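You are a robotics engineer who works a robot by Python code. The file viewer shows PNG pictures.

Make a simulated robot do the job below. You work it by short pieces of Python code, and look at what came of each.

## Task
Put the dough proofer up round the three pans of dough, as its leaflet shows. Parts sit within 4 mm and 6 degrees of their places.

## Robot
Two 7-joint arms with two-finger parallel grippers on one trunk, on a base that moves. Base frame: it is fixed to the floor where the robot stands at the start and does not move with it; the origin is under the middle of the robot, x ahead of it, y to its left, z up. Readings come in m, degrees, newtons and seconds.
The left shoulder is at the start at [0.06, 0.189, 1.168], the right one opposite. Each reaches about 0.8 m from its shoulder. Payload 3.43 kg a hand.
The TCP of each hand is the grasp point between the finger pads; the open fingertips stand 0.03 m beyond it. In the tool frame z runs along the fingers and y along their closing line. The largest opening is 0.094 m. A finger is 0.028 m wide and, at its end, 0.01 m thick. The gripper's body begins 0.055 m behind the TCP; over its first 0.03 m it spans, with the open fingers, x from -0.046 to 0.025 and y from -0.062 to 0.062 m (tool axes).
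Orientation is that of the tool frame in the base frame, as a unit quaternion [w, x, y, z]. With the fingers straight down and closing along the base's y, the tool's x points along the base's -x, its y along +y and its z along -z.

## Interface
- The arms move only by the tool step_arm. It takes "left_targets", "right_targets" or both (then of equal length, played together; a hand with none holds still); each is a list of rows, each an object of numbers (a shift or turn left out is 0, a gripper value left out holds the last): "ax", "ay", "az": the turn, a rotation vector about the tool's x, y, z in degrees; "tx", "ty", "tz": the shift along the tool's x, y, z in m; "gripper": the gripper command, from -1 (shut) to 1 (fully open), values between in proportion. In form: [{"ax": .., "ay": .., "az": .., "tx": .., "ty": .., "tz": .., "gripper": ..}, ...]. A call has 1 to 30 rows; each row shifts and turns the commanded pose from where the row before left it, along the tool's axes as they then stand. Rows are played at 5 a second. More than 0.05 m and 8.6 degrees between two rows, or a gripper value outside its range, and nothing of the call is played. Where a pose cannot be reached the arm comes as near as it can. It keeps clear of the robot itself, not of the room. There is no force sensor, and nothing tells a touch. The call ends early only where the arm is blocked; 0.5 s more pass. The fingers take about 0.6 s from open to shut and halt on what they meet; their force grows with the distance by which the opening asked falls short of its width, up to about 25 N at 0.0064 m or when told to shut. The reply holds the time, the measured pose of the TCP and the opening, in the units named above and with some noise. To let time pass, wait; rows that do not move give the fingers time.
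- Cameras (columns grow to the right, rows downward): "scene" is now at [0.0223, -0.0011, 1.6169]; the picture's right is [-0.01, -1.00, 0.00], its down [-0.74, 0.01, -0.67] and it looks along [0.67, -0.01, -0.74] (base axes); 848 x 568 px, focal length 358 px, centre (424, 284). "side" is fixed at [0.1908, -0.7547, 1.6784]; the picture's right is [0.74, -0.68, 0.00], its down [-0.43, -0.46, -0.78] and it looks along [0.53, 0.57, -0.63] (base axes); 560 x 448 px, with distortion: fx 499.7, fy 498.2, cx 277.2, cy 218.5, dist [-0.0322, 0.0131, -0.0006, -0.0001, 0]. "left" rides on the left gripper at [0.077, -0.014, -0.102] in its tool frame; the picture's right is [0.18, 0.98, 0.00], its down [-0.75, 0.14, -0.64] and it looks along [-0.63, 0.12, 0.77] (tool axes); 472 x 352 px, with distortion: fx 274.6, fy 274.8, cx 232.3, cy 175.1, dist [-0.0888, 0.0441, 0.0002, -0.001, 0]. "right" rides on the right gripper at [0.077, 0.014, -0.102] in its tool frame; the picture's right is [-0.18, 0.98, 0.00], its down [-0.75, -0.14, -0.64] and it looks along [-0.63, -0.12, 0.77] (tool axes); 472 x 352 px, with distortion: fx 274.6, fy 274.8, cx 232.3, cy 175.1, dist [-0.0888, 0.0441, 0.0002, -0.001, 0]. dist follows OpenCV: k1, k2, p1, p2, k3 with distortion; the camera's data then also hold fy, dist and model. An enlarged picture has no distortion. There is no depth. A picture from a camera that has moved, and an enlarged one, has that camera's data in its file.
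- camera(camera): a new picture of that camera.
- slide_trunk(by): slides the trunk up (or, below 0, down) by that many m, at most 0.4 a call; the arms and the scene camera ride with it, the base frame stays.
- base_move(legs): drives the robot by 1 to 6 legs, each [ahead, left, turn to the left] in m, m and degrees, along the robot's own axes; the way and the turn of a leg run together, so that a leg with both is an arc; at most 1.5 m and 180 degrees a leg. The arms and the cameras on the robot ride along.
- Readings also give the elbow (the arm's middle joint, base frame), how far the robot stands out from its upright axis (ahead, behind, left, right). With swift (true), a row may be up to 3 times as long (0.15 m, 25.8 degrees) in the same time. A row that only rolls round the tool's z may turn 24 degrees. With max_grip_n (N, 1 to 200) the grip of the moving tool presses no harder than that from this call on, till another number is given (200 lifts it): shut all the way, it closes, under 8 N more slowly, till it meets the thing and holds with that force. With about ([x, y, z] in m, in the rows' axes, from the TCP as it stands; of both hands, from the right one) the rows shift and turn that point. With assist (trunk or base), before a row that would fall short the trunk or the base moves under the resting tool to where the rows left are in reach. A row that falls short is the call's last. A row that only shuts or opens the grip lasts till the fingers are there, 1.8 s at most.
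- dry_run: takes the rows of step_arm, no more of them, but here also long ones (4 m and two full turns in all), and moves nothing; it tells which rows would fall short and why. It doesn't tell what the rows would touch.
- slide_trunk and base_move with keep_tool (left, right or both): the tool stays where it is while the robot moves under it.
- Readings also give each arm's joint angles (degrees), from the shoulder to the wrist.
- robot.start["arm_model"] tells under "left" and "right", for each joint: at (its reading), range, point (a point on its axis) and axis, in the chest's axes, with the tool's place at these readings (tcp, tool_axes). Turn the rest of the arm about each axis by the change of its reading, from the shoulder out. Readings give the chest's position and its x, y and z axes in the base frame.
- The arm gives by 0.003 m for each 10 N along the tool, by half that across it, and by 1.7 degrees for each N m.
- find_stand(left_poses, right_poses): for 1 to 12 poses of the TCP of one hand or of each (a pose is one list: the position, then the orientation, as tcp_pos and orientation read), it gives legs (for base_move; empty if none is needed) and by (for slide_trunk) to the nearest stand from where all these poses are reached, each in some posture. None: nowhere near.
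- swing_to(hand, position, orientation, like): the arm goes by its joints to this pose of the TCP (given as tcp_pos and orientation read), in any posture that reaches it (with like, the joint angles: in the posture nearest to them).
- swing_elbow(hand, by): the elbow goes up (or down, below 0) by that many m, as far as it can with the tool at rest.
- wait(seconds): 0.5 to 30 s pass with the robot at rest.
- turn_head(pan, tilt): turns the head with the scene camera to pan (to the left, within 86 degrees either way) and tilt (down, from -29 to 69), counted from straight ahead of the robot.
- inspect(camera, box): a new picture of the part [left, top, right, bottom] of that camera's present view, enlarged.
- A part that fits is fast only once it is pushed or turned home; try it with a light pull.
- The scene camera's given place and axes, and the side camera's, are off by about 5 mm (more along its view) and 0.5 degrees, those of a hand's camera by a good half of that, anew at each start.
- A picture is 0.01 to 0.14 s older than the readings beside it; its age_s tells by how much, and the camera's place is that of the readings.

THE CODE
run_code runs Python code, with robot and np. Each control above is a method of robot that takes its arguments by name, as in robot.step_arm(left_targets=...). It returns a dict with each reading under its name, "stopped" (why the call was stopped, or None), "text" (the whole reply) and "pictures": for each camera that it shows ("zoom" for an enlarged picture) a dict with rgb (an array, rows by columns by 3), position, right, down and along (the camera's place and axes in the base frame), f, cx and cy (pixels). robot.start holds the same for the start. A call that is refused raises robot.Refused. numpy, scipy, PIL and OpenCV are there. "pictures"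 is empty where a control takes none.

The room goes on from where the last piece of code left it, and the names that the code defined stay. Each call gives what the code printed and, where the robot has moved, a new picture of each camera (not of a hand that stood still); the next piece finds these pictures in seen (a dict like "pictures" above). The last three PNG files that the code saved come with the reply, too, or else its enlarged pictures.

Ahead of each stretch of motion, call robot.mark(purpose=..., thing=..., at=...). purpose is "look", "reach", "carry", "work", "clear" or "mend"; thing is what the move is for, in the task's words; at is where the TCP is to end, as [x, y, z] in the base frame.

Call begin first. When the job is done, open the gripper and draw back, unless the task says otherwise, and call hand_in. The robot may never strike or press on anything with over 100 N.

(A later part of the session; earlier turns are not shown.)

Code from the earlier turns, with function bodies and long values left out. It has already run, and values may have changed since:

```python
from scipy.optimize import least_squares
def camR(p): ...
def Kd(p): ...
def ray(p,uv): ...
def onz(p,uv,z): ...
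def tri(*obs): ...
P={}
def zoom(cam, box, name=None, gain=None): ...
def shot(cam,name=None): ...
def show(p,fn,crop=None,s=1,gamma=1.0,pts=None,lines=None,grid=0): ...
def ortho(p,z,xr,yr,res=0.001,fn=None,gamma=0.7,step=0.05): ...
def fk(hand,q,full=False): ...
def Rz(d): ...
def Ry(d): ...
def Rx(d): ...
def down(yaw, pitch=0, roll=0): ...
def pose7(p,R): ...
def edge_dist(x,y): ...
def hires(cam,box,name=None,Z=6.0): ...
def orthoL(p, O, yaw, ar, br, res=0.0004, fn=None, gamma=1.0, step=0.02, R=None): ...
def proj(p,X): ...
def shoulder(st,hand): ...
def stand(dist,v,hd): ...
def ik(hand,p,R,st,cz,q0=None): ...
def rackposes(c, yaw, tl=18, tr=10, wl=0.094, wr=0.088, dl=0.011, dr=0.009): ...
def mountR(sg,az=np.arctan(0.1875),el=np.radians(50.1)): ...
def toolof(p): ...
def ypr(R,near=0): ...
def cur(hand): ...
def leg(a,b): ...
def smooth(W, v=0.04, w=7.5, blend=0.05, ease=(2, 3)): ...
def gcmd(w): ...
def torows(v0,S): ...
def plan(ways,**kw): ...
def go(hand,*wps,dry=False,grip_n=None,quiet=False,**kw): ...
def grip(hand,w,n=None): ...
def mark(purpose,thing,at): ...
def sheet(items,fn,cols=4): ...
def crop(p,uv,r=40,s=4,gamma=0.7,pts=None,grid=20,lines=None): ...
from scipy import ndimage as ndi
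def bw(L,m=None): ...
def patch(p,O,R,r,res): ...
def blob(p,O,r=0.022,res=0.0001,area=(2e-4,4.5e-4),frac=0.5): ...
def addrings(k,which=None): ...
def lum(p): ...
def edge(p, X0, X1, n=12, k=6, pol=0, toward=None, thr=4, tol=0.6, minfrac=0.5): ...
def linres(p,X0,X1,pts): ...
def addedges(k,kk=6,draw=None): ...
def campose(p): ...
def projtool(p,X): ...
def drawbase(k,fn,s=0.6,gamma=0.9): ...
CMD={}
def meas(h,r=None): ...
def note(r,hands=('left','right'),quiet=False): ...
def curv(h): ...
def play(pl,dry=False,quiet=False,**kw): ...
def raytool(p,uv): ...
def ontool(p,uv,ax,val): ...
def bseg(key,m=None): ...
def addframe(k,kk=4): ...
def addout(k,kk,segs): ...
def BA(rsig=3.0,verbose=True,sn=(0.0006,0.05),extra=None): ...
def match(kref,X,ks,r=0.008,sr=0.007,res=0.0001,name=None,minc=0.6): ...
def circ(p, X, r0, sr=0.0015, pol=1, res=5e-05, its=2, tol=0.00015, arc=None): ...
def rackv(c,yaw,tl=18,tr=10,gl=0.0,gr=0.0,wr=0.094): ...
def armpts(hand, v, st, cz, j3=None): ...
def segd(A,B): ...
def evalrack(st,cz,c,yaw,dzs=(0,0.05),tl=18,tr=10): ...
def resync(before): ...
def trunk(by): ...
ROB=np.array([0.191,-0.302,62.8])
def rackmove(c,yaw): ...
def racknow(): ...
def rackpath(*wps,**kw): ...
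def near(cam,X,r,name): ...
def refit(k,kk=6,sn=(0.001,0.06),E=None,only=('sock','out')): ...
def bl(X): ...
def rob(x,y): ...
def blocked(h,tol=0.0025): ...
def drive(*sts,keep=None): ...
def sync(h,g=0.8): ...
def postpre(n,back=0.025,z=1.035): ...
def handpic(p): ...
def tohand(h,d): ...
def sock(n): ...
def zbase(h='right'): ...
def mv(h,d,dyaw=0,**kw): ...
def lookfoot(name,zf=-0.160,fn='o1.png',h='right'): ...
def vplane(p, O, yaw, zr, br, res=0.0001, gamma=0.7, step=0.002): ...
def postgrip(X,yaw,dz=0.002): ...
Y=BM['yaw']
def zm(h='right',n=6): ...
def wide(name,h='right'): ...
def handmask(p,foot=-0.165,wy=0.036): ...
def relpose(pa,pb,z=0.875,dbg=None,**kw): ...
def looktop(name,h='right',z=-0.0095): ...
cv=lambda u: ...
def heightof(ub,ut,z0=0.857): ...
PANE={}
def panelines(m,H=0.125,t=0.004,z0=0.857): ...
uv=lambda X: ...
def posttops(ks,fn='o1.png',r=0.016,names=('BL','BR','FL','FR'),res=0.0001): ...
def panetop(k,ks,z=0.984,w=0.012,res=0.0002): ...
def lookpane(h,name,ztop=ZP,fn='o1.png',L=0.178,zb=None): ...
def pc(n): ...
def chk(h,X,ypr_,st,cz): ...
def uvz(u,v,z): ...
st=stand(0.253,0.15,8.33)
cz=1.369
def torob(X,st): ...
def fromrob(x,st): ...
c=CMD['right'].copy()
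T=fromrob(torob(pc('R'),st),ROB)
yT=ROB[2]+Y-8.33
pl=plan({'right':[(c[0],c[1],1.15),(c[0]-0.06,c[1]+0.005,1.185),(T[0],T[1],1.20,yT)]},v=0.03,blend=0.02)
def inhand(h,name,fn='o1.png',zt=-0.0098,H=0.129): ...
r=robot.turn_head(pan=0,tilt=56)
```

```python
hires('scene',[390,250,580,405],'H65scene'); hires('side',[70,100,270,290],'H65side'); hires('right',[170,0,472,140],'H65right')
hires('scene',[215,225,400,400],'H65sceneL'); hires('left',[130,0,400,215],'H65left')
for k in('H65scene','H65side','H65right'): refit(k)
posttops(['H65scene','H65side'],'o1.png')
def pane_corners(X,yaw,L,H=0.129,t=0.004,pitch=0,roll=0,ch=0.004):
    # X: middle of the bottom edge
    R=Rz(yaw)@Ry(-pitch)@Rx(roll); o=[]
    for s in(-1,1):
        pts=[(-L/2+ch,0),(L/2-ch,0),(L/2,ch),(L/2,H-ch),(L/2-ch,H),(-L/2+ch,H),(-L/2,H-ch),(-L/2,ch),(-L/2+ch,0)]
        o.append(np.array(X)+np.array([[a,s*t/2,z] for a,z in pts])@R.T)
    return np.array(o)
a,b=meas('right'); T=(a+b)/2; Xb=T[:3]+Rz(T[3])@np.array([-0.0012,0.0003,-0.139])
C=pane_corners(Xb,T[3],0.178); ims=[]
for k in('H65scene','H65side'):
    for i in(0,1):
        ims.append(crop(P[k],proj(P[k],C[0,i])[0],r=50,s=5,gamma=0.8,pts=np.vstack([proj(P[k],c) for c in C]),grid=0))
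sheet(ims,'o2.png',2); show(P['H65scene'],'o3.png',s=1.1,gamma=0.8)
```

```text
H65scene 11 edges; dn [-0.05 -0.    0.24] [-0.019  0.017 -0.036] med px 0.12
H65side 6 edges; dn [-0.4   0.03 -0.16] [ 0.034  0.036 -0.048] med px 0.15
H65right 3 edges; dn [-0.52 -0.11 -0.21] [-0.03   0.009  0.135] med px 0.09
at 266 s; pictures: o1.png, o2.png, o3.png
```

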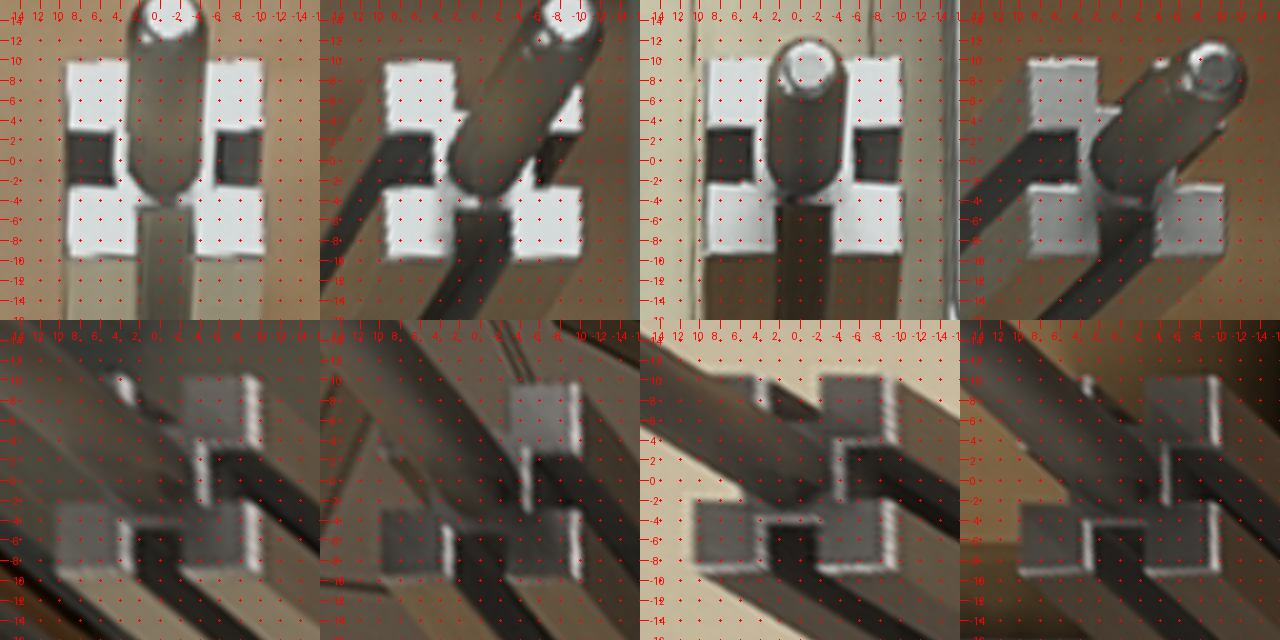

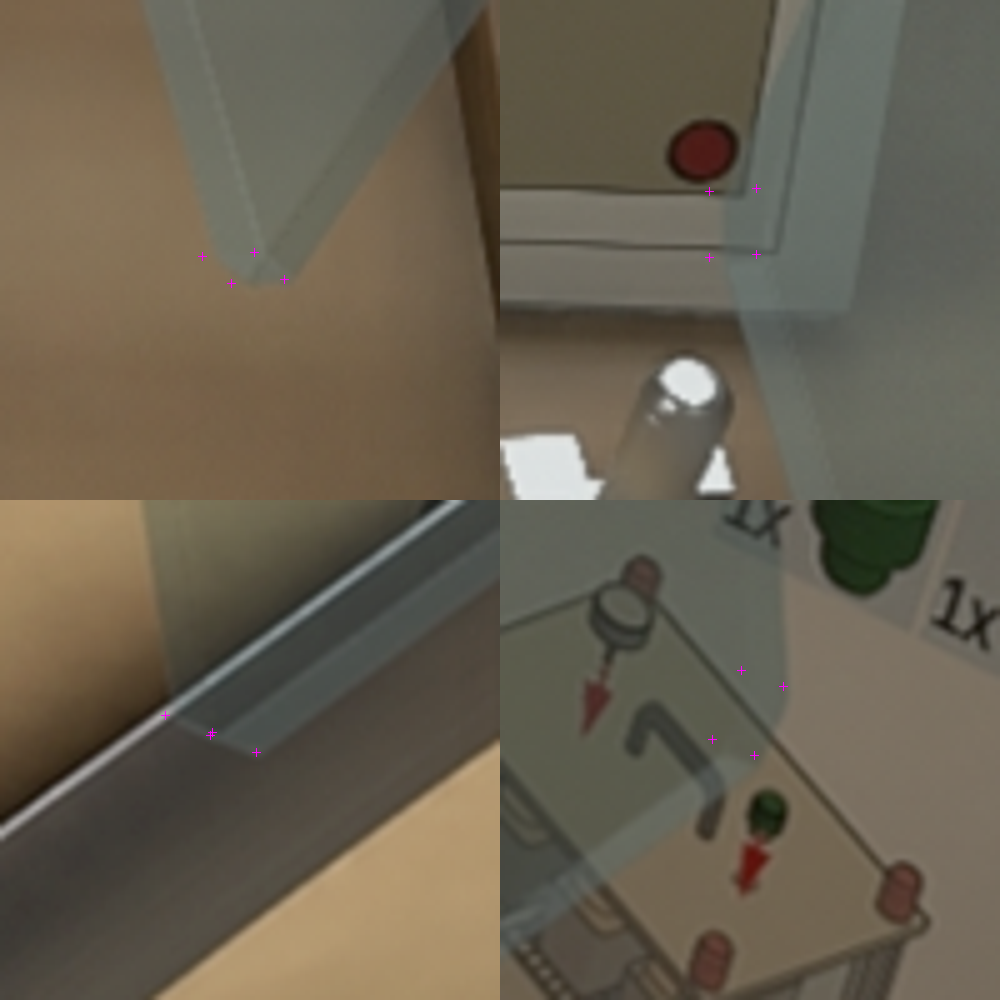

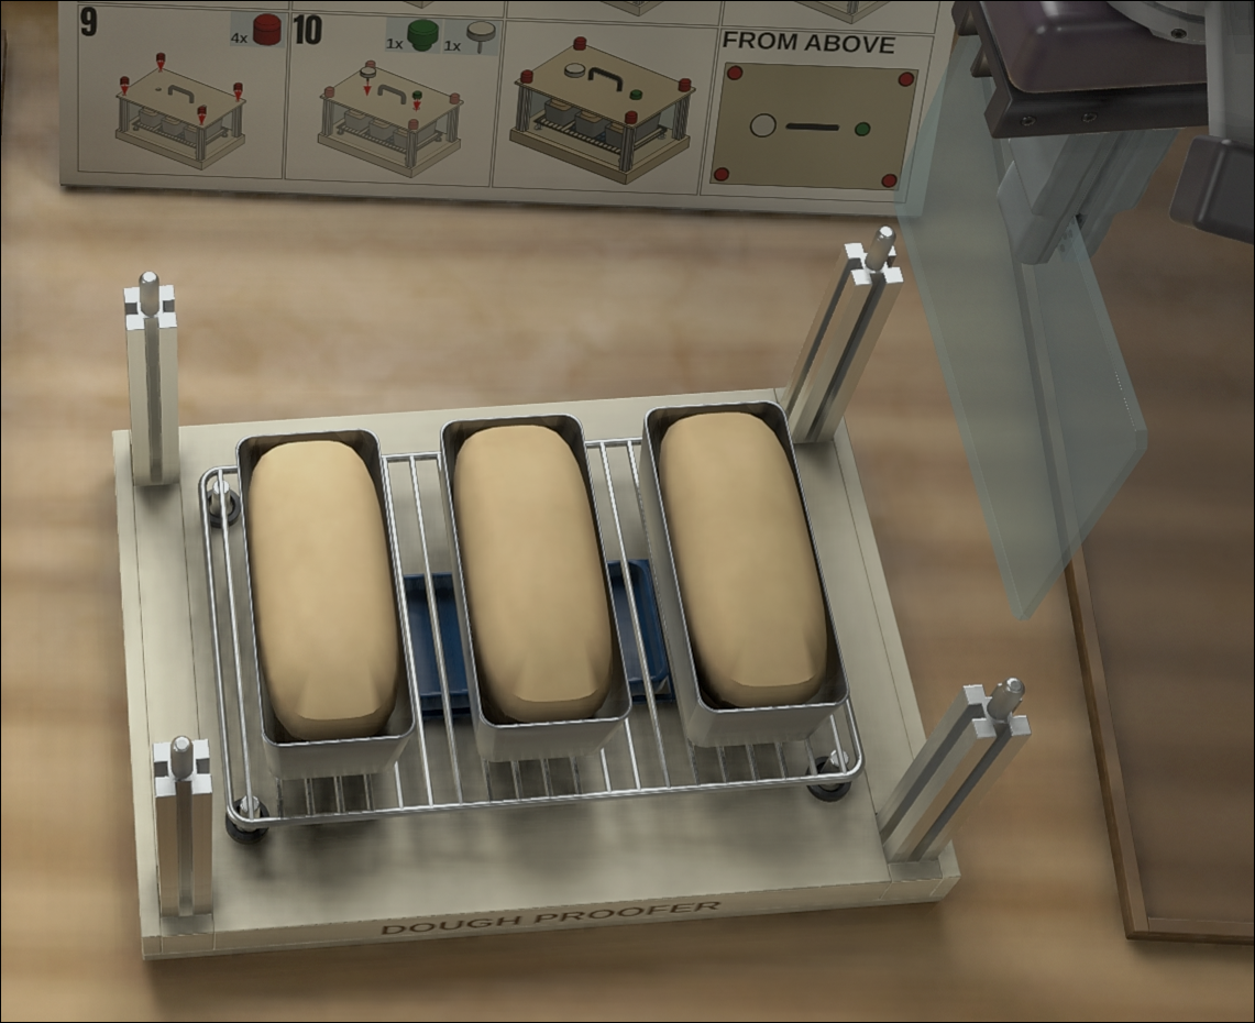

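```python
ZT=1.0128
PO={'BL':(0.1,-0.4),'BR':(0,-0.2),'FL':(0.35,-0.1),'FR':(0.35,-0.35)}
def ptop(n): return np.r_[(sock(n)+Rz(Y)@np.r_[PO[n],0]/1000)[:2],ZT]
def chroma(p):
    if 'CH' not in p:
        I=p['rgb'].astype(np.float32); p['CH']=((I[...,1]+I[...,2])/2-I[...,0])
    return p['CH']
def pane_sil(p,x,L,H):
    C=pane_corners(x[:3],x[3],L,H,pitch=x[4],roll=x[5]); cen=proj(p,C.reshape(-1,3).mean(0))[0]; out=[]
    for i in(0,2,4,6):
        ds=[]
        for s in(0,1):
            u=proj(p,C[s,i:i+2]); d=u[1]-u[0]; n=np.array([-d[1],d[0]])/np.linalg.norm(d); ds.append(abs((cen-u[0])@n))
        out.append((int(np.argmax(ds)),i))
    return out
def pane_obs(p,x,L,H,k=5,thr=0.8,nseg=8):
    C=pane_corners(x[:3],x[3],L,H,pitch=x[4],roll=x[5]); cen=proj(p,C.reshape(-1,3).mean(0))[0]; CH=chroma(p); out=[]; s=np.arange(-k-3,k+3.01,0.25)
    for sd,i in pane_sil(p,x,L,H):
        for j in range(nseg):
            ts=np.linspace(j/nseg,(j+1)/nseg,24); X=C[sd,i]+ts[:,None]*(C[sd,i+1]-C[sd,i])
            if (((X-campose(p)[1])@campose(p)[0])[:,2]<0.03).any(): continue
            u=proj(p,X)
            if u.min()<k+6 or u[:,0].max()>CH.shape[1]-k-6 or u[:,1].max()>CH.shape[0]-k-6: continue
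            d=u[-1]-u[0]; n=np.array([-d[1],d[0]])/np.linalg.norm(d); n*=np.sign((cen-u[0])@n)
            Q=u[:,None]+s[None,:,None]*n; I=ndi.map_coordinates(CH,[Q[...,1],Q[...,0]],order=1)
            g=np.median(ndi.gaussian_filter1d(I,3,axis=1,order=1),0)*4; g=ndi.gaussian_filter1d(g,2); gi=g[12:-12]; m=int(gi.argmax())
            if gi[m]<thr or m in(0,len(gi)-1): continue
            o=0.5*(gi[m-1]-gi[m+1])/(gi[m-1]-2*gi[m]+gi[m+1]); out.append((sd,i,u[12]+(s[m+12]+o*0.25)*n,gi[m]))
    return out
def pane_fit(ks,x0,L,H=0.129,free=False,sig=(0.003,0.003,0.003,0.5,0.7,0.4),kk=(7,3,2),fn=None):
    x=np.r_[x0,L,H]; xp=x.copy(); sg=np.r_[sig,[0.002 if free else 1e-5]*2]
    for k in kk:
        O=[(P[q],o) for q in ks for o in pane_obs(P[q],x,x[6],x[7],k)]
        def f(x):
            C=pane_corners(x[:3],x[3],x[6],x[7],pitch=x[4],roll=x[5]); r=[]
            for p,(sd,i,u,g) in O:
                A,B=C[sd,i],C[sd,i+1]; t,v=ray(p,u); n=np.cross(A-t,B-t); r.append(v@n/np.linalg.norm(n)*p['f']/0.4)
            return np.r_[r,(x-xp)/sg]
        o=least_squares(f,x,x_scale=np.r_[[0.001]*3,[0.3]*3,0.001,0.001],loss='cauchy'); x=o.x
    cov=np.linalg.inv(o.jac.T@o.jac); res=o.fun[:len(O)]*0.4
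    print('pane fit: n',len(O),'med px',np.median(np.abs(res)).round(2),'sd',(np.sqrt(np.diag(cov))*np.r_[[1000]*3,1,1,1,1000,1000]).round(2),'L,H',(x[6:]*1000).round(2))
    if fn:
        C=pane_corners(x[:3],x[3],x[6],x[7],pitch=x[4],roll=x[5]); ims=[]
        for q in ks:
            if P[q]['cam'] in('left','right'): continue
            for i in(0,1): ims.append(crop(P[q],proj(P[q],C[0,i])[0],r=50,s=5,gamma=0.8,pts=np.vstack([proj(P[q],c) for c in C]),grid=0))
        sheet(ims,fn,2)
    return x
SL={'R':('FR','BR'),'L':('FL','BL'),'B':('BL','BR'),'F':('FL','FR')}
def slot(n):
    a,b=ptop(SL[n][0]),ptop(SL[n][1]); d=b-a; return (a+b)/2,np.degrees(np.arctan2(d[1],d[0])),np.linalg.norm(d)-0.010
def report(x,n):
    c,yw,gap=slot(n); d=Rz(-yw)@(x[:3]-c)*1000; dy=(x[3]-yw+90)%180-90
    print('pane - slot: along %.2f, left %.2f, up %.2f mm; yaw %.3f pitch %.2f roll %.2f; gap %.1f'%(*d,dy,x[4],x[5],gap*1000)); return d,dy
x=pane_fit(['H65scene','H65side'],np.r_[Xb,T[3],0,0],0.178,free=True,fn='o1.png'); report(x,'R')
print('TCP',T,'pane rel hand',Rz(-T[3])@(x[:3]-T[:3])*1000,x[3]-T[3])
x2=pane_fit(['H65scene','H65side','H65right'],x[:6],x[6],x[7],free=True); report(x2,'R')
```

```text
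pane fit: n 55 med px 0.05 sd [0.07 0.05 0.07 0.02 0.05 0.04 0.1  0.11] L,H [177.45 128.29]
pane - slot: along 4.62, left 3.05, up 49.23 mm; yaw 0.139 pitch -0.19 roll 0.08; gap 179.7
TCP [ 0.6768 -0.015   1.2009 13.6619 -0.276   0.1866] pane rel hand [  -1.5399   -0.5982 -138.8889] -0.0677289305151767
pane fit: n 55 med px 0.05 sd [0.07 0.05 0.07 0.02 0.05 0.04 0.1  0.11] L,H [177.45 128.29]
pane - slot: along 4.62, left 3.05, up 49.23 mm; yaw 0.138 pitch -0.19 roll 0.08; gap 179.7
at 266 s; pictures: o1.png
```

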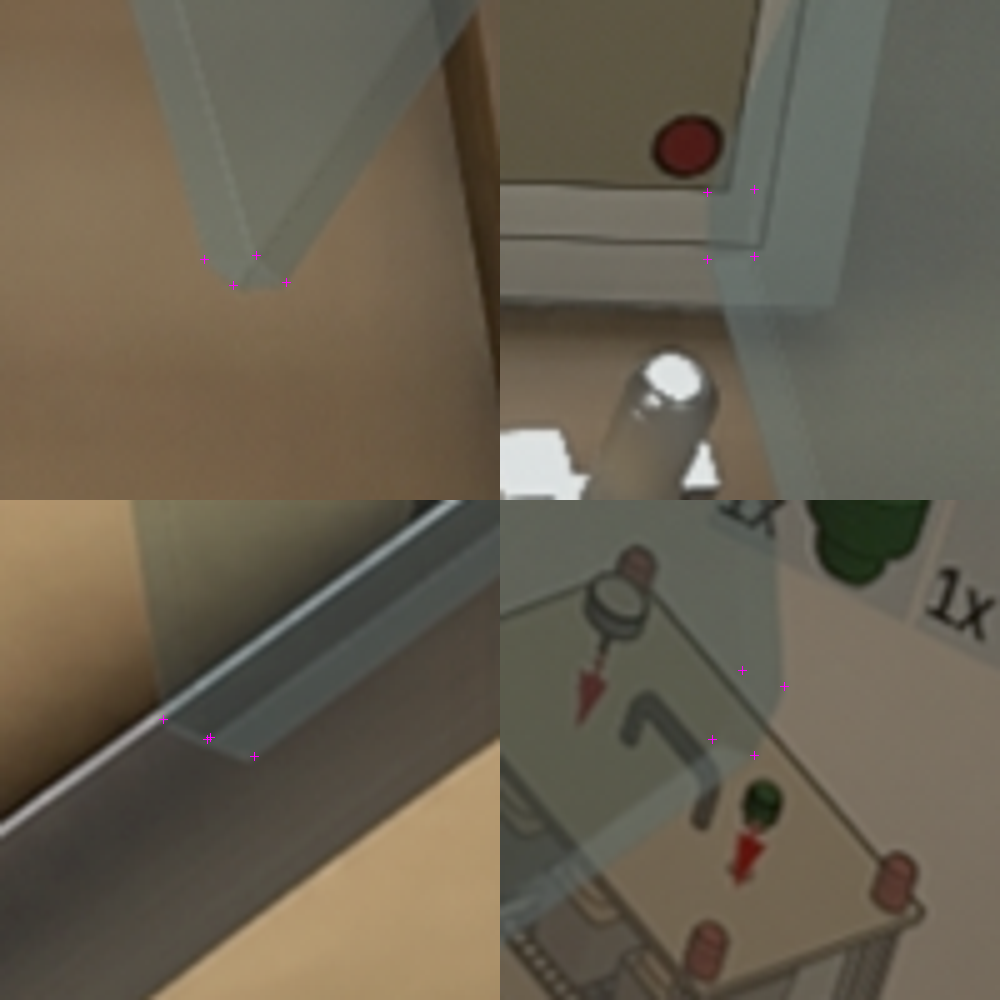

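```python
def wmove(h,n,d,dyaw=0,base=None):
    c=CMD[h] if base is None else base; T=c[:3]+Rz(slot(n)[1])@np.array(d)/1000; return (T[0],T[1],T[2],c[3]+dyaw)
def panelook(name,x0,n,L,H=0.1285,fn='o1.png',boxes=([390,235,580,405],[70,100,270,290]),**kw):
    hires('scene',boxes[0],name+'scene'); hires('side',boxes[1],name+'side'); ks=[name+'scene',name+'side']
    for k in ks: refit(k)
    x=pane_fit(ks,x0,L,H,fn=fn,**kw); d,dy=report(x,n); return x,d,dy
c0=CMD['right'].copy()
go('right',wmove('right','R',(-4.62,-3.05,-17),-0.14),wmove('right','R',(-4.62,-3.05,-45),-0.14),v=0.01,blend=0.003)
x0=x[:6].copy(); x0[:4]+=CMD['right'][:4]-c0[:4]
x,d,dy=panelook('H66',x0,'R',0.1776)
```

```text
8 rows
right cmd [ 0.6732 -0.0191  1.1559] [13.52  0.    0.  ] w 0.0033 
    cam-cmd [-0.41 -0.8   0.96  0.21 -0.24  0.15]  rd-cmd [ 0.26 -1.25  0.52  0.15 -0.33  0.15] 
    q [12.1, 23.7, 30.9, 94.7, -0.1, 31.0, -16.9]
 t 267.8 robot [0.2029, 0.1786, 9.1] chest z 1.3683 stopped None
H66scene 11 edges; dn [-0.02  0.    0.18] [-0.019  0.019 -0.026] med px 0.14
H66side 6 edges; dn [-0.41  0.03 -0.16] [ 0.035  0.037 -0.049] med px 0.16
pane fit: n 54 med px 0.17 sd [0.09 0.06 0.07 0.03 0.06 0.04 0.01 0.01] L,H [177.6 128.5]
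pane - slot: along -0.19, left -0.14, up 5.18 mm; yaw 0.139 pitch -0.22 roll 0.12; gap 179.7
at 268 s; pictures: scene, right, side, o1.png
```

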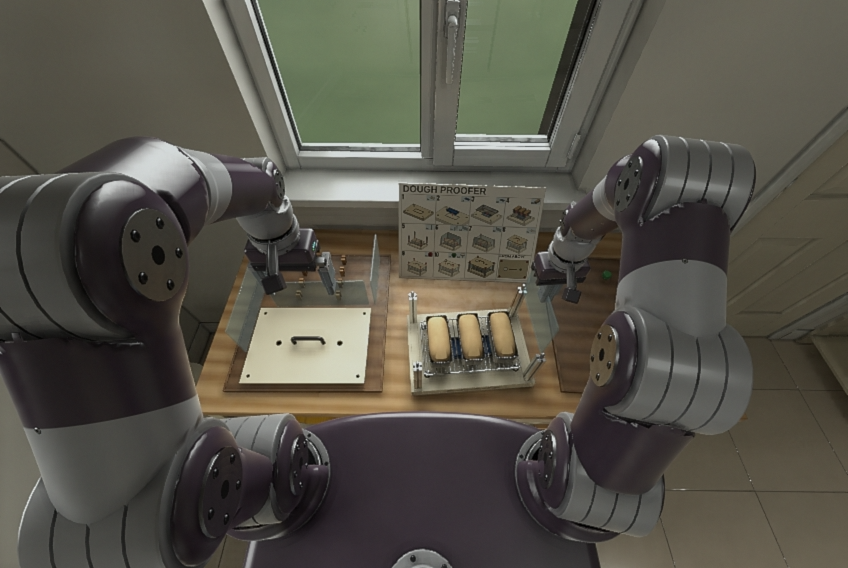

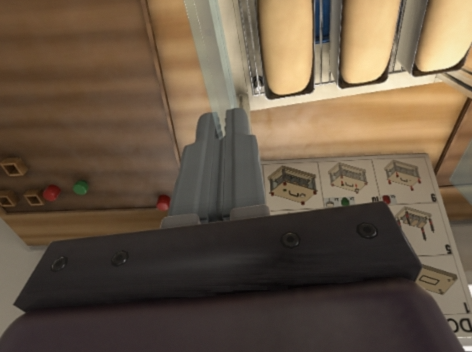

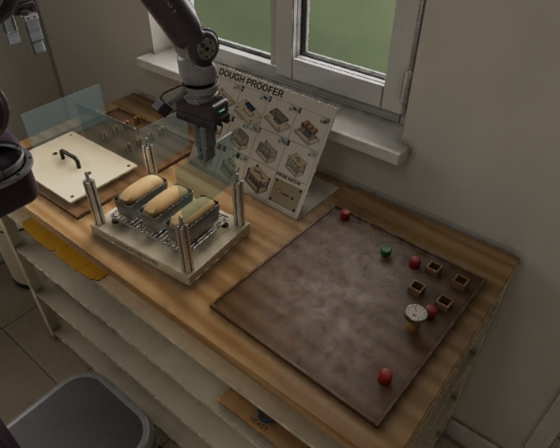

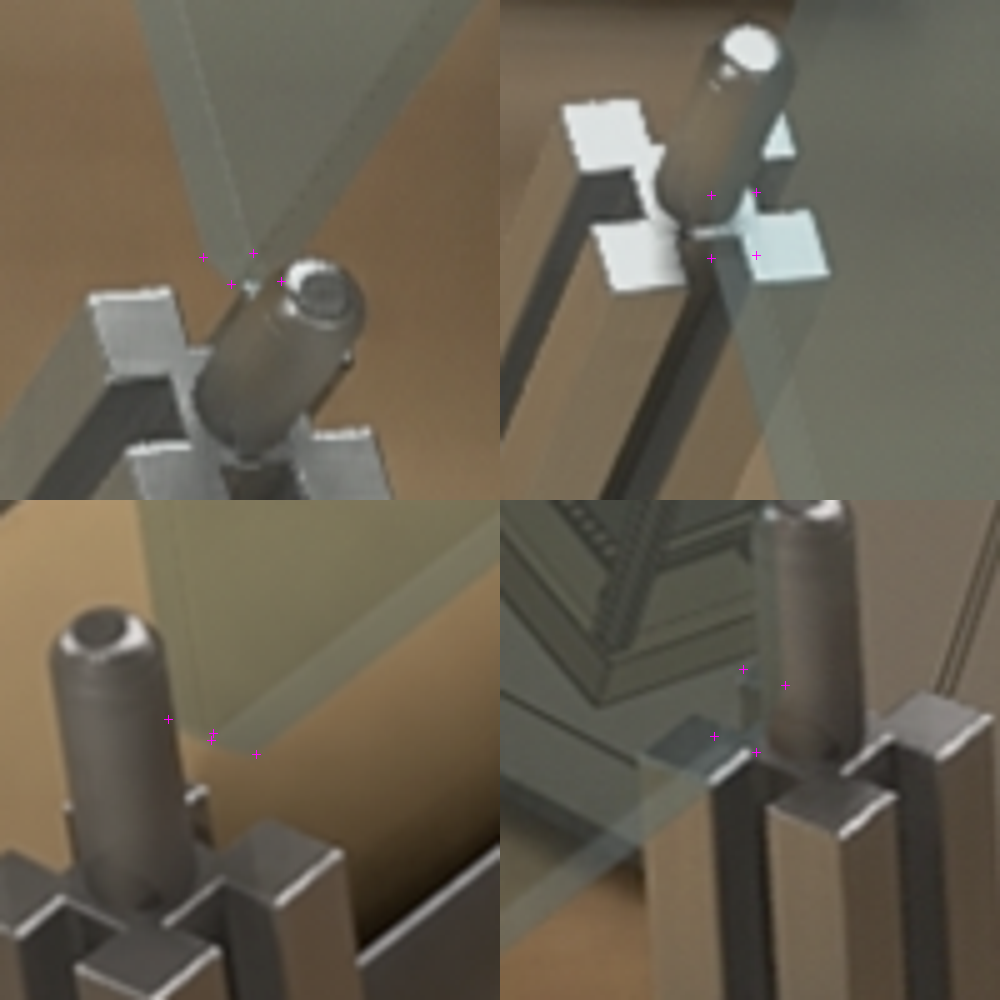

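```python
c0=CMD['right'].copy()
go('right',wmove('right','R',(0.2,0.15,-3),-0.1),wmove('right','R',(0.2,0.15,-12),-0.1),v=0.003,blend=0.001,ease=(0,0))
x0=x[:6].copy(); x0[:4]+=CMD['right'][:4]-c0[:4]
x,d,dy=panelook('H67',x0,'R',0.1776,H=0.1283)
```

```text
5 rows
right cmd [ 0.6734 -0.0189  1.1439] [13.42  0.    0.  ] w 0.0033 
    cam-cmd [ 0.7  -0.05  0.12  0.29 -0.29  0.03]  rd-cmd [ 0.5  -1.24 -0.28  0.25 -0.33  0.15] 
    q [12.1, 25.3, 31.6, 93.9, -0.1, 29.4, -16.9]
 t 269.1 robot [0.2029, 0.1786, 9.1] chest z 1.3683 stopped None
H67scene 11 edges; dn [-0.01  0.    0.19] [-0.023  0.019 -0.022] med px 0.13
H67side 6 edges; dn [-0.42  0.02 -0.16] [ 0.035  0.037 -0.05 ] med px 0.16
pane fit: n 54 med px 0.1 sd [0.09 0.05 0.06 0.03 0.06 0.04 0.01 0.01] L,H [177.6 128.3]
pane - slot: along 0.71, left -0.02, up -7.94 mm; yaw 0.153 pitch -0.23 roll 0.10; gap 179.7
at 269 s; pictures: scene, right, side, o1.png
```

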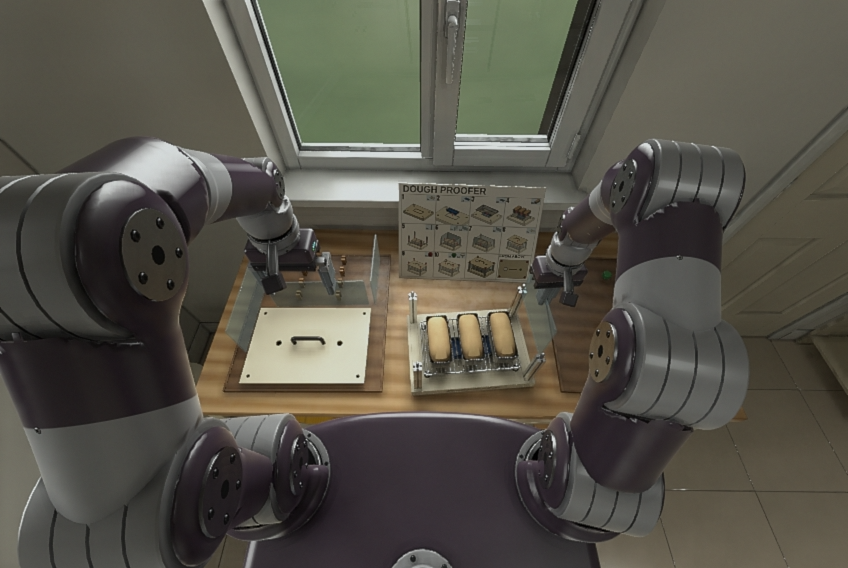

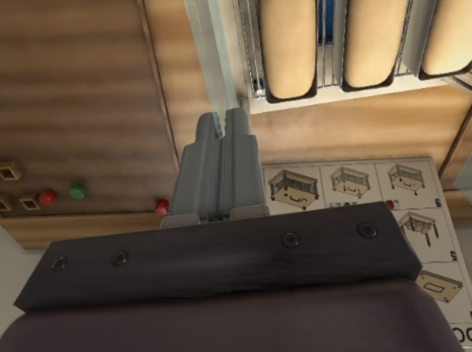

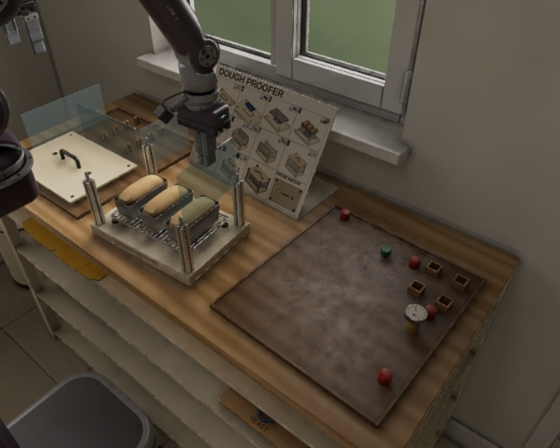

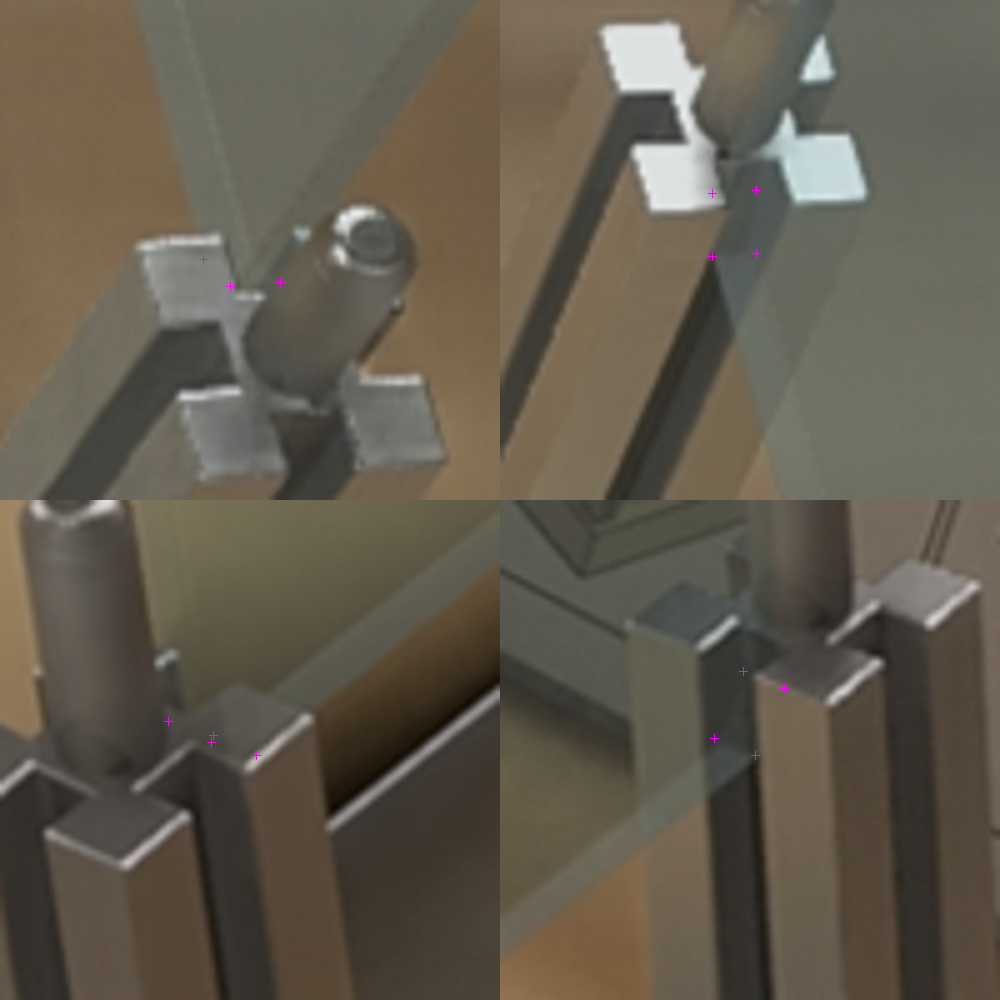

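```python
c0=CMD['right'].copy()
go('right',wmove('right','R',(-0.5,0,-30),-0.05),wmove('right','R',(-0.7,0,-123),-0.05),v=0.012,blend=0.001,ease=(1,3))
x0=x[:6].copy(); x0[:4]+=CMD['right'][:4]-c0[:4]; x0[2]=0.883
x,d,dy=panelook('H68',x0,'R',0.1776,H=0.1283)
```

```text
13 rows
right cmd [ 0.6727 -0.019   1.0209] [13.37  0.    0.  ] w 0.0033 
    cam-cmd [-1.78  0.25  1.54  0.4  -0.2   0.04]  rd-cmd [-1.22 -0.38  1.72  0.3  -0.34  0.04] 
    q [12.1, 43.0, 36.8, 83.9, -0.2, 16.5, -16.8]
 t 272.0 robot [0.2029, 0.1786, 9.1] chest z 1.3685 stopped None
H68scene 10 edges; dn [ 0.16 -0.11  0.  ] [-0.02   0.018 -0.025] med px 0.12
H68side 6 edges; dn [-0.48  0.05 -0.16] [ 0.041  0.046 -0.059] med px 0.16
pane fit: n 37 med px 0.18 sd [0.16 0.08 0.11 0.07 0.09 0.06 0.01 0.01] L,H [177.6 128.3]
pane - slot: along 1.84, left 0.71, up -129.29 mm; yaw 0.014 pitch -0.01 roll 0.06; gap 179.7
at 272 s; pictures: scene, right, side, o1.png
```

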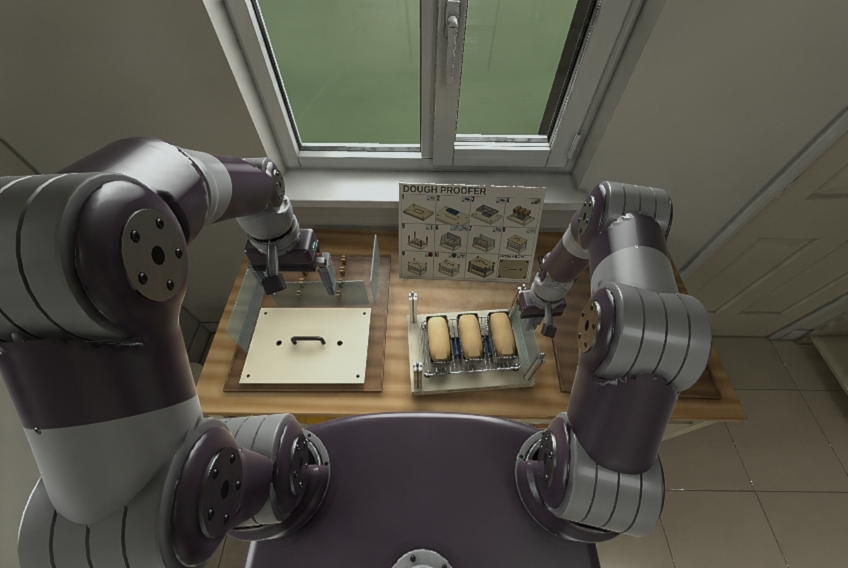

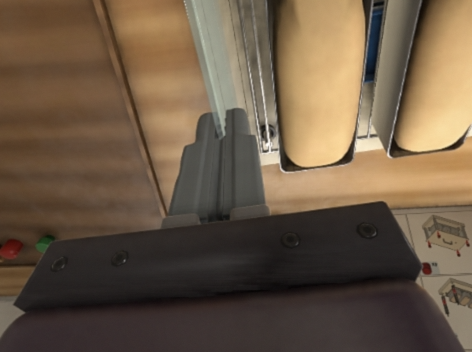

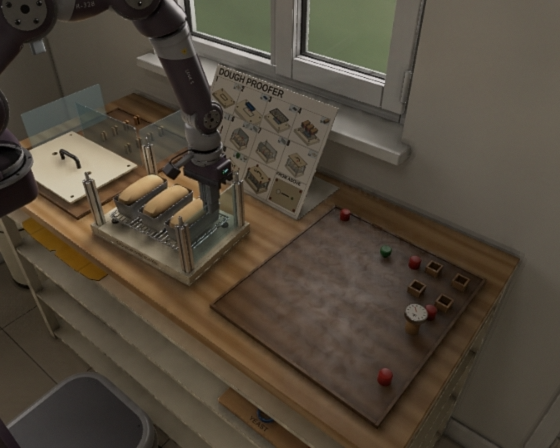

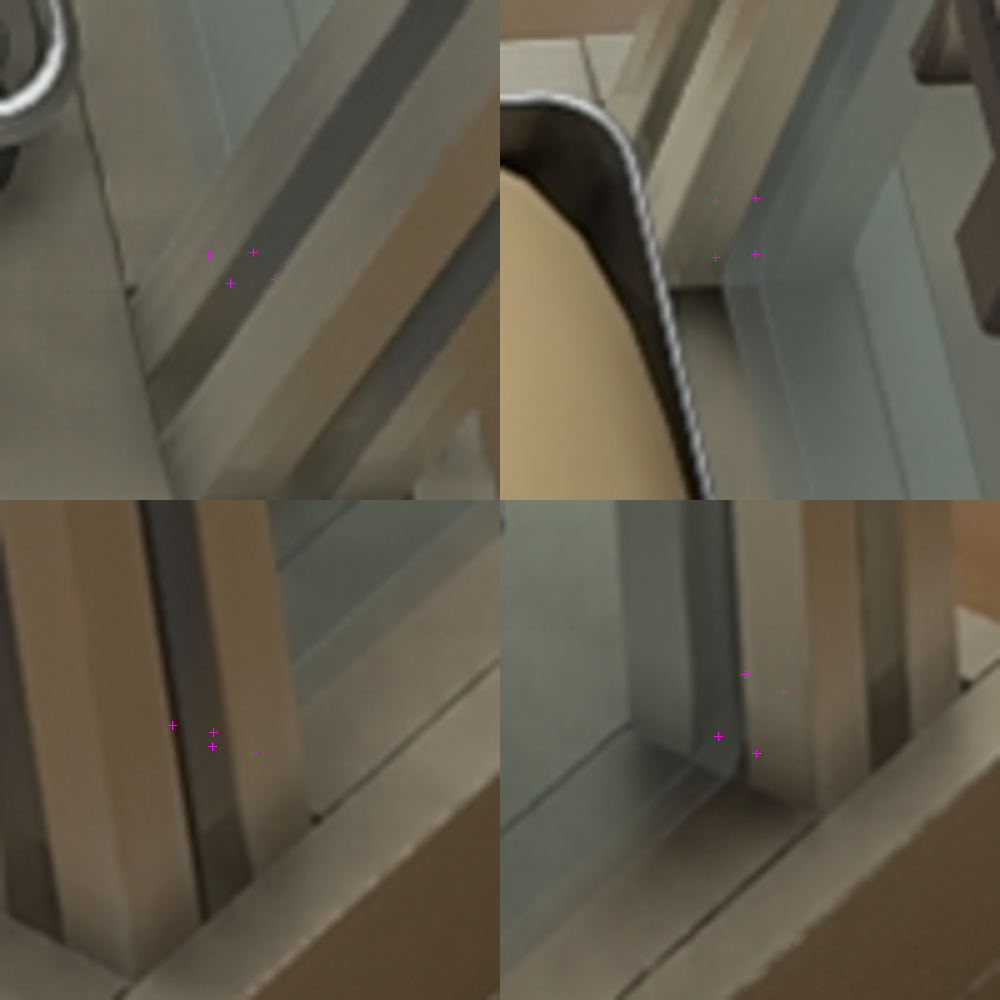

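```python
c=CMD['right'].copy(); mark('clear','short pane',(c[0],c[1],1.12))
grip('right',0.03)
hires('scene',[215,225,400,400],'H69sceneL'); P['H69sceneL']['dn']=P['H68scene']['dn'].copy()
hires('side',[10,75,200,200],'H69sideL'); P['H69sideL']['dn']=P['H68side']['dn'].copy()
PANE['A']['L']=PANE['B']['L']=0.2776; PANE['D']['L']=0.1776
for k in'DBA':
    m=PANE[k]; x=pane_fit(['H69sceneL','H69sideL','H65left','H60scene','H55scene'],np.r_[m['c'],0.857,m['yaw'],0,0],m['L'],0.1283,sig=(0.004,0.004,0.001,1,0.05,0.05),kk=(10,5,3,2),free=True)
    print(k,x); m['x']=x
ims=[]
for q in('H69sceneL','H69sideL'):
    Ls=[proj(P[q],c) for k in'DBA' for c in pane_corners(PANE[k]['x'][:3],PANE[k]['x'][3],*PANE[k]['x'][6:])]
    ims.append(show(P[q],None,s=1.1,gamma=0.75,pts=np.vstack(Ls)))
sheet(ims,'o1.png',1)
```

```text
right cmd [ 0.6727 -0.019   1.0209] [13.37  0.    0.  ] w 0.0301 
    cam-cmd [-1.83  0.32 -0.9   0.15 -0.32 -0.04]  rd-cmd [-2.22 -1.08  1.62 -0.05 -0.47 -0.06] 
    q [12.1, 43.2, 36.8, 83.8, -0.2, 16.4, -16.5]
 t 272.9 robot [0.2029, 0.1786, 9.1] chest z 1.3683 stopped None
pane fit: n 116 med px 0.11 sd [0.15 0.07 0.15 0.03 0.09 0.03 0.25 0.2 ] L,H [177.68 128.66]
D [ 0.8281  0.4235  0.8576  8.7897 -0.0422  0.0044  0.1777  0.1287]
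pane fit: n 117 med px 0.29 sd [0.12 0.15 0.23 0.05 0.07 0.05 0.33 0.21] L,H [276.83 128.9 ]
B [  0.7162   0.5669   0.8568 -79.1106  -0.0607  -0.0046   0.2768   0.1289]
pane fit: n 87 med px 0.25 sd [0.11 0.19 0.21 0.08 0.07 0.05 0.24 0.19] L,H [277.59 128.25]
A [ 0.6709  0.7535  0.8585  8.7918 -0.0412  0.0014  0.2776  0.1283]
at 273 s; pictures: scene, right, side
```

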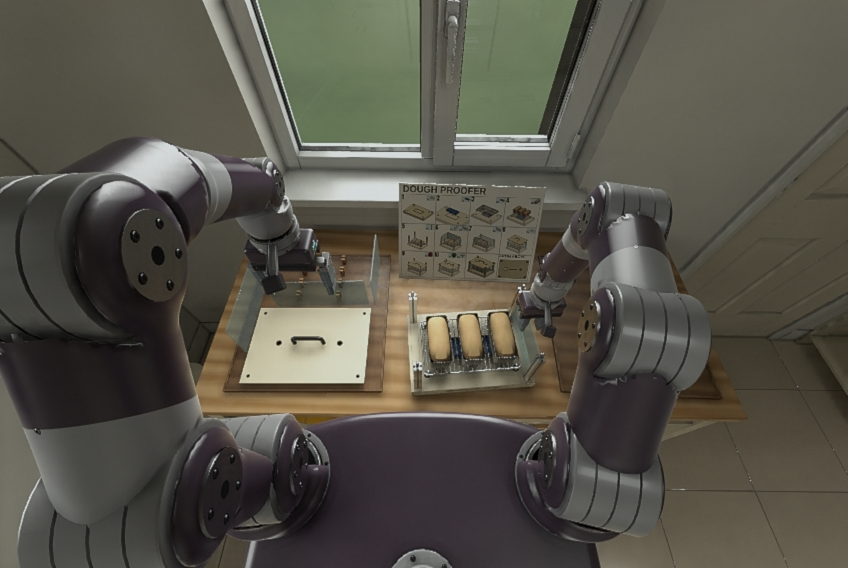

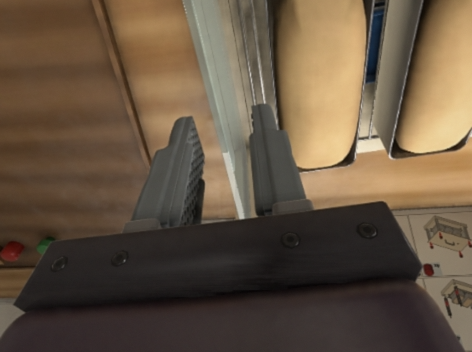

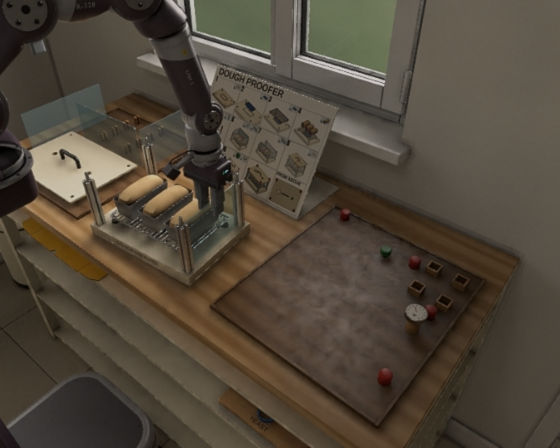

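```python
def panegrip(k,yaw,pitch,dz=0):
    x=PANE[k]['x']; top=x[2]+x[7]; f=down(yaw,pitch)[:,2]
    dep=0.020-0.014*np.tan(np.radians(pitch))*0.45
    E=np.r_[x[:2],top]-Rz(yaw)[:,0]*(dep/2*np.sin(np.radians(pitch)))   # where the finger's axis crosses the top edge
    return E-f*(0.030-dep)+[0,0,dz]
G=panegrip('D',8.79,14); print(G)
c=CMD['right'].copy(); PK=uvz(0.63,-0.40,1.12)
pl=plan({'right':[(c[0],c[1],1.09),(PK[0]-0.005,PK[1]+0.04,1.118,5),(PK[0],PK[1],1.12,3),(PK[0],PK[1],1.12,3)],
         'left':[(0.575,0.443,1.25,9,3,0,0.08),(G[0]-0.025,G[1],1.085,8.79,14,0,0.034),(G[0],G[1],1.052,8.79,14,0,0.032),(G[0],G[1],G[2]+0.034,8.79,14,0,0.032)]},v=0.034,blend=0.015)
print(np.c_[pl['right'][1][:,:4],pl['left'][1]].round(3)); r=play(pl,dry=True)
r=go('left',(G[0],G[1],G[2],8.79,14),dry=True)
```

```text
[0.8231 0.4227 0.9975]
[[ 0.673 -0.019  1.032 13.371  0.535  0.448  1.288  9.1    0.471  0.     0.092]
 [ 0.673 -0.019  1.053 13.371  0.55   0.446  1.274  9.063  1.414  0.     0.087]
 [ 0.673 -0.021  1.085 13.304  0.573  0.443  1.252  9.008  2.842  0.     0.081]
 [ 0.673 -0.045  1.093 12.483  0.599  0.441  1.232  8.978  4.167  0.     0.075]
 [ 0.674 -0.074  1.096 11.503  0.625  0.438  1.213  8.953  5.455  0.     0.07 ]
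 [ 0.674 -0.103  1.1   10.522  0.651  0.436  1.194  8.929  6.744  0.     0.064]
 [ 0.674 -0.131  1.103  9.542  0.677  0.434  1.175  8.904  8.032  0.     0.059]
 [ 0.675 -0.16   1.106  8.561  0.703  0.431  1.155  8.879  9.321  0.     0.054]
 [ 0.675 -0.189  1.109  7.581  0.729  0.429  1.136  8.855 10.609  0.     0.048]
 [ 0.676 -0.218  1.113  6.6    0.755  0.427  1.117  8.83  11.897  0.     0.043]
 [ 0.676 -0.246  1.116  5.62   0.782  0.424  1.097  8.806 13.186  0.     0.037]
 [ 0.678 -0.276  1.119  4.408  0.805  0.423  1.075  8.79  13.995  0.     0.033]
 [ 0.681 -0.299  1.12   3.287  0.82   0.423  1.055  8.79  14.     0.     0.032]
 [ 0.681 -0.305  1.12   3.     0.823  0.423  1.04   8.79  14.     0.     0.032]
 [ 0.681 -0.305  1.12   3.     0.823  0.423  1.031  8.79  14.     0.     0.032]]
15 rows; dry: every row is in reach
13 rows; dry: every row is in reach
at 273 s; pictures: scene, side
```

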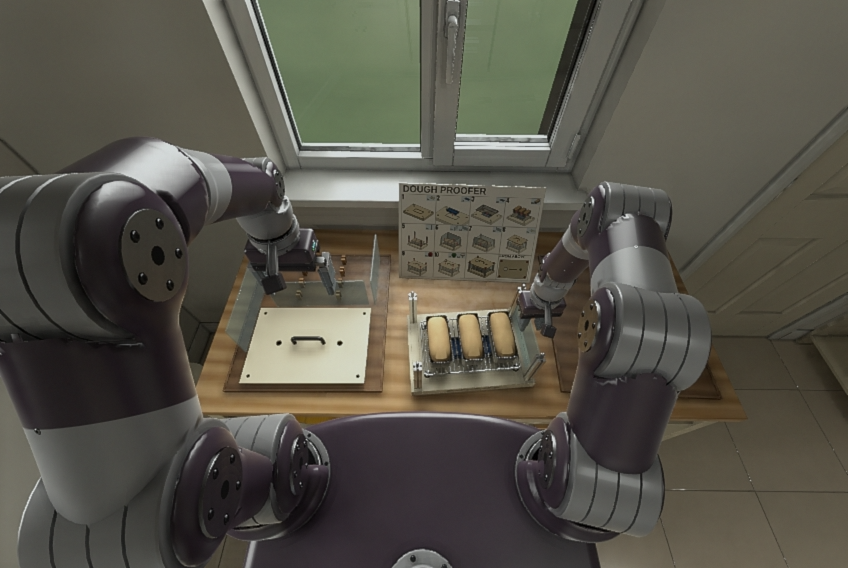

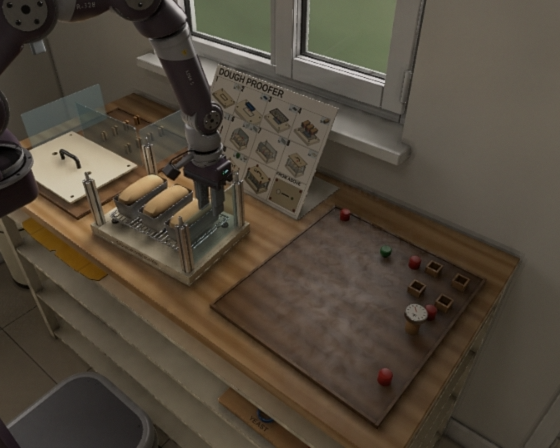

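```python
mark('reach','short pane',G)
play(pl)
def lookpane2(h,name,k,fn='o1.png'):
    # the pane's top edge in level axes through the TCP, from the hand camera alone
    p=hires(h,[140,0,335,250],name); t,R=toolof(p); yw=ypr(R,CMD[h][3])[0]; x=PANE[k]['x']; a,b=meas(h)
    O=np.r_[t[:2],x[2]+x[7]+(a[2]-b[2])/2]
    I1=orthoL(p,O,yw-90,(-0.012,0.012),(-0.05,0.13),0.00013,None,gamma=0.8,step=0.002)
    I2=orthoL(p,O-[0,0,x[7]],yw-90,(-0.012,0.012),(-0.02,0.17),0.00014,None,gamma=0.8,step=0.004)
    sheet([I1,I2],fn,1); show(p,'o2.png',s=0.6,gamma=0.8); print('expected centre',Rz(-yw)[:2,:2]@(x[:2]-t[:2])*1000,'yaw',(x[3]-yw+90)%180-90,'height over edge',(t[2]-O[2])*1000)
lookpane2('left','H70left','D')
```

```text
15 rows
right cmd [ 0.6813 -0.3045  1.12  ] [3. 0. 0.] w 0.0301 
    cam-cmd [-0.39  0.82  0.18  0.41 -0.17 -0.04]  rd-cmd [ 0.2   0.11  1.7   0.44 -0.35 -0.1 ] 
    q [47.1, 48.1, 22.7, 65.1, -0.3, 44.2, -41.4]
left cmd [0.8231 0.4227 1.0315] [ 8.79 14.    0.  ] w 0.0323 
    cam-cmd [-0.03 -1.24  1.28  0.12  0.03  0.07]  rd-cmd [-0.72 -1.49  1.35  0.09  0.08  0.18] 
    q [-4.7, 71.6, 22.4, 35.0, -1.9, 36.8, 6.2]
 t 276.9 robot [0.2029, 0.1786, 9.1] chest z 1.3714 stopped None
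expected centre [5.2539 1.2127] yaw -0.12006576864824581 height over edge 46.54145620364258
at 277 s; pictures: scene, right, left, side, o1.png, o2.png
```

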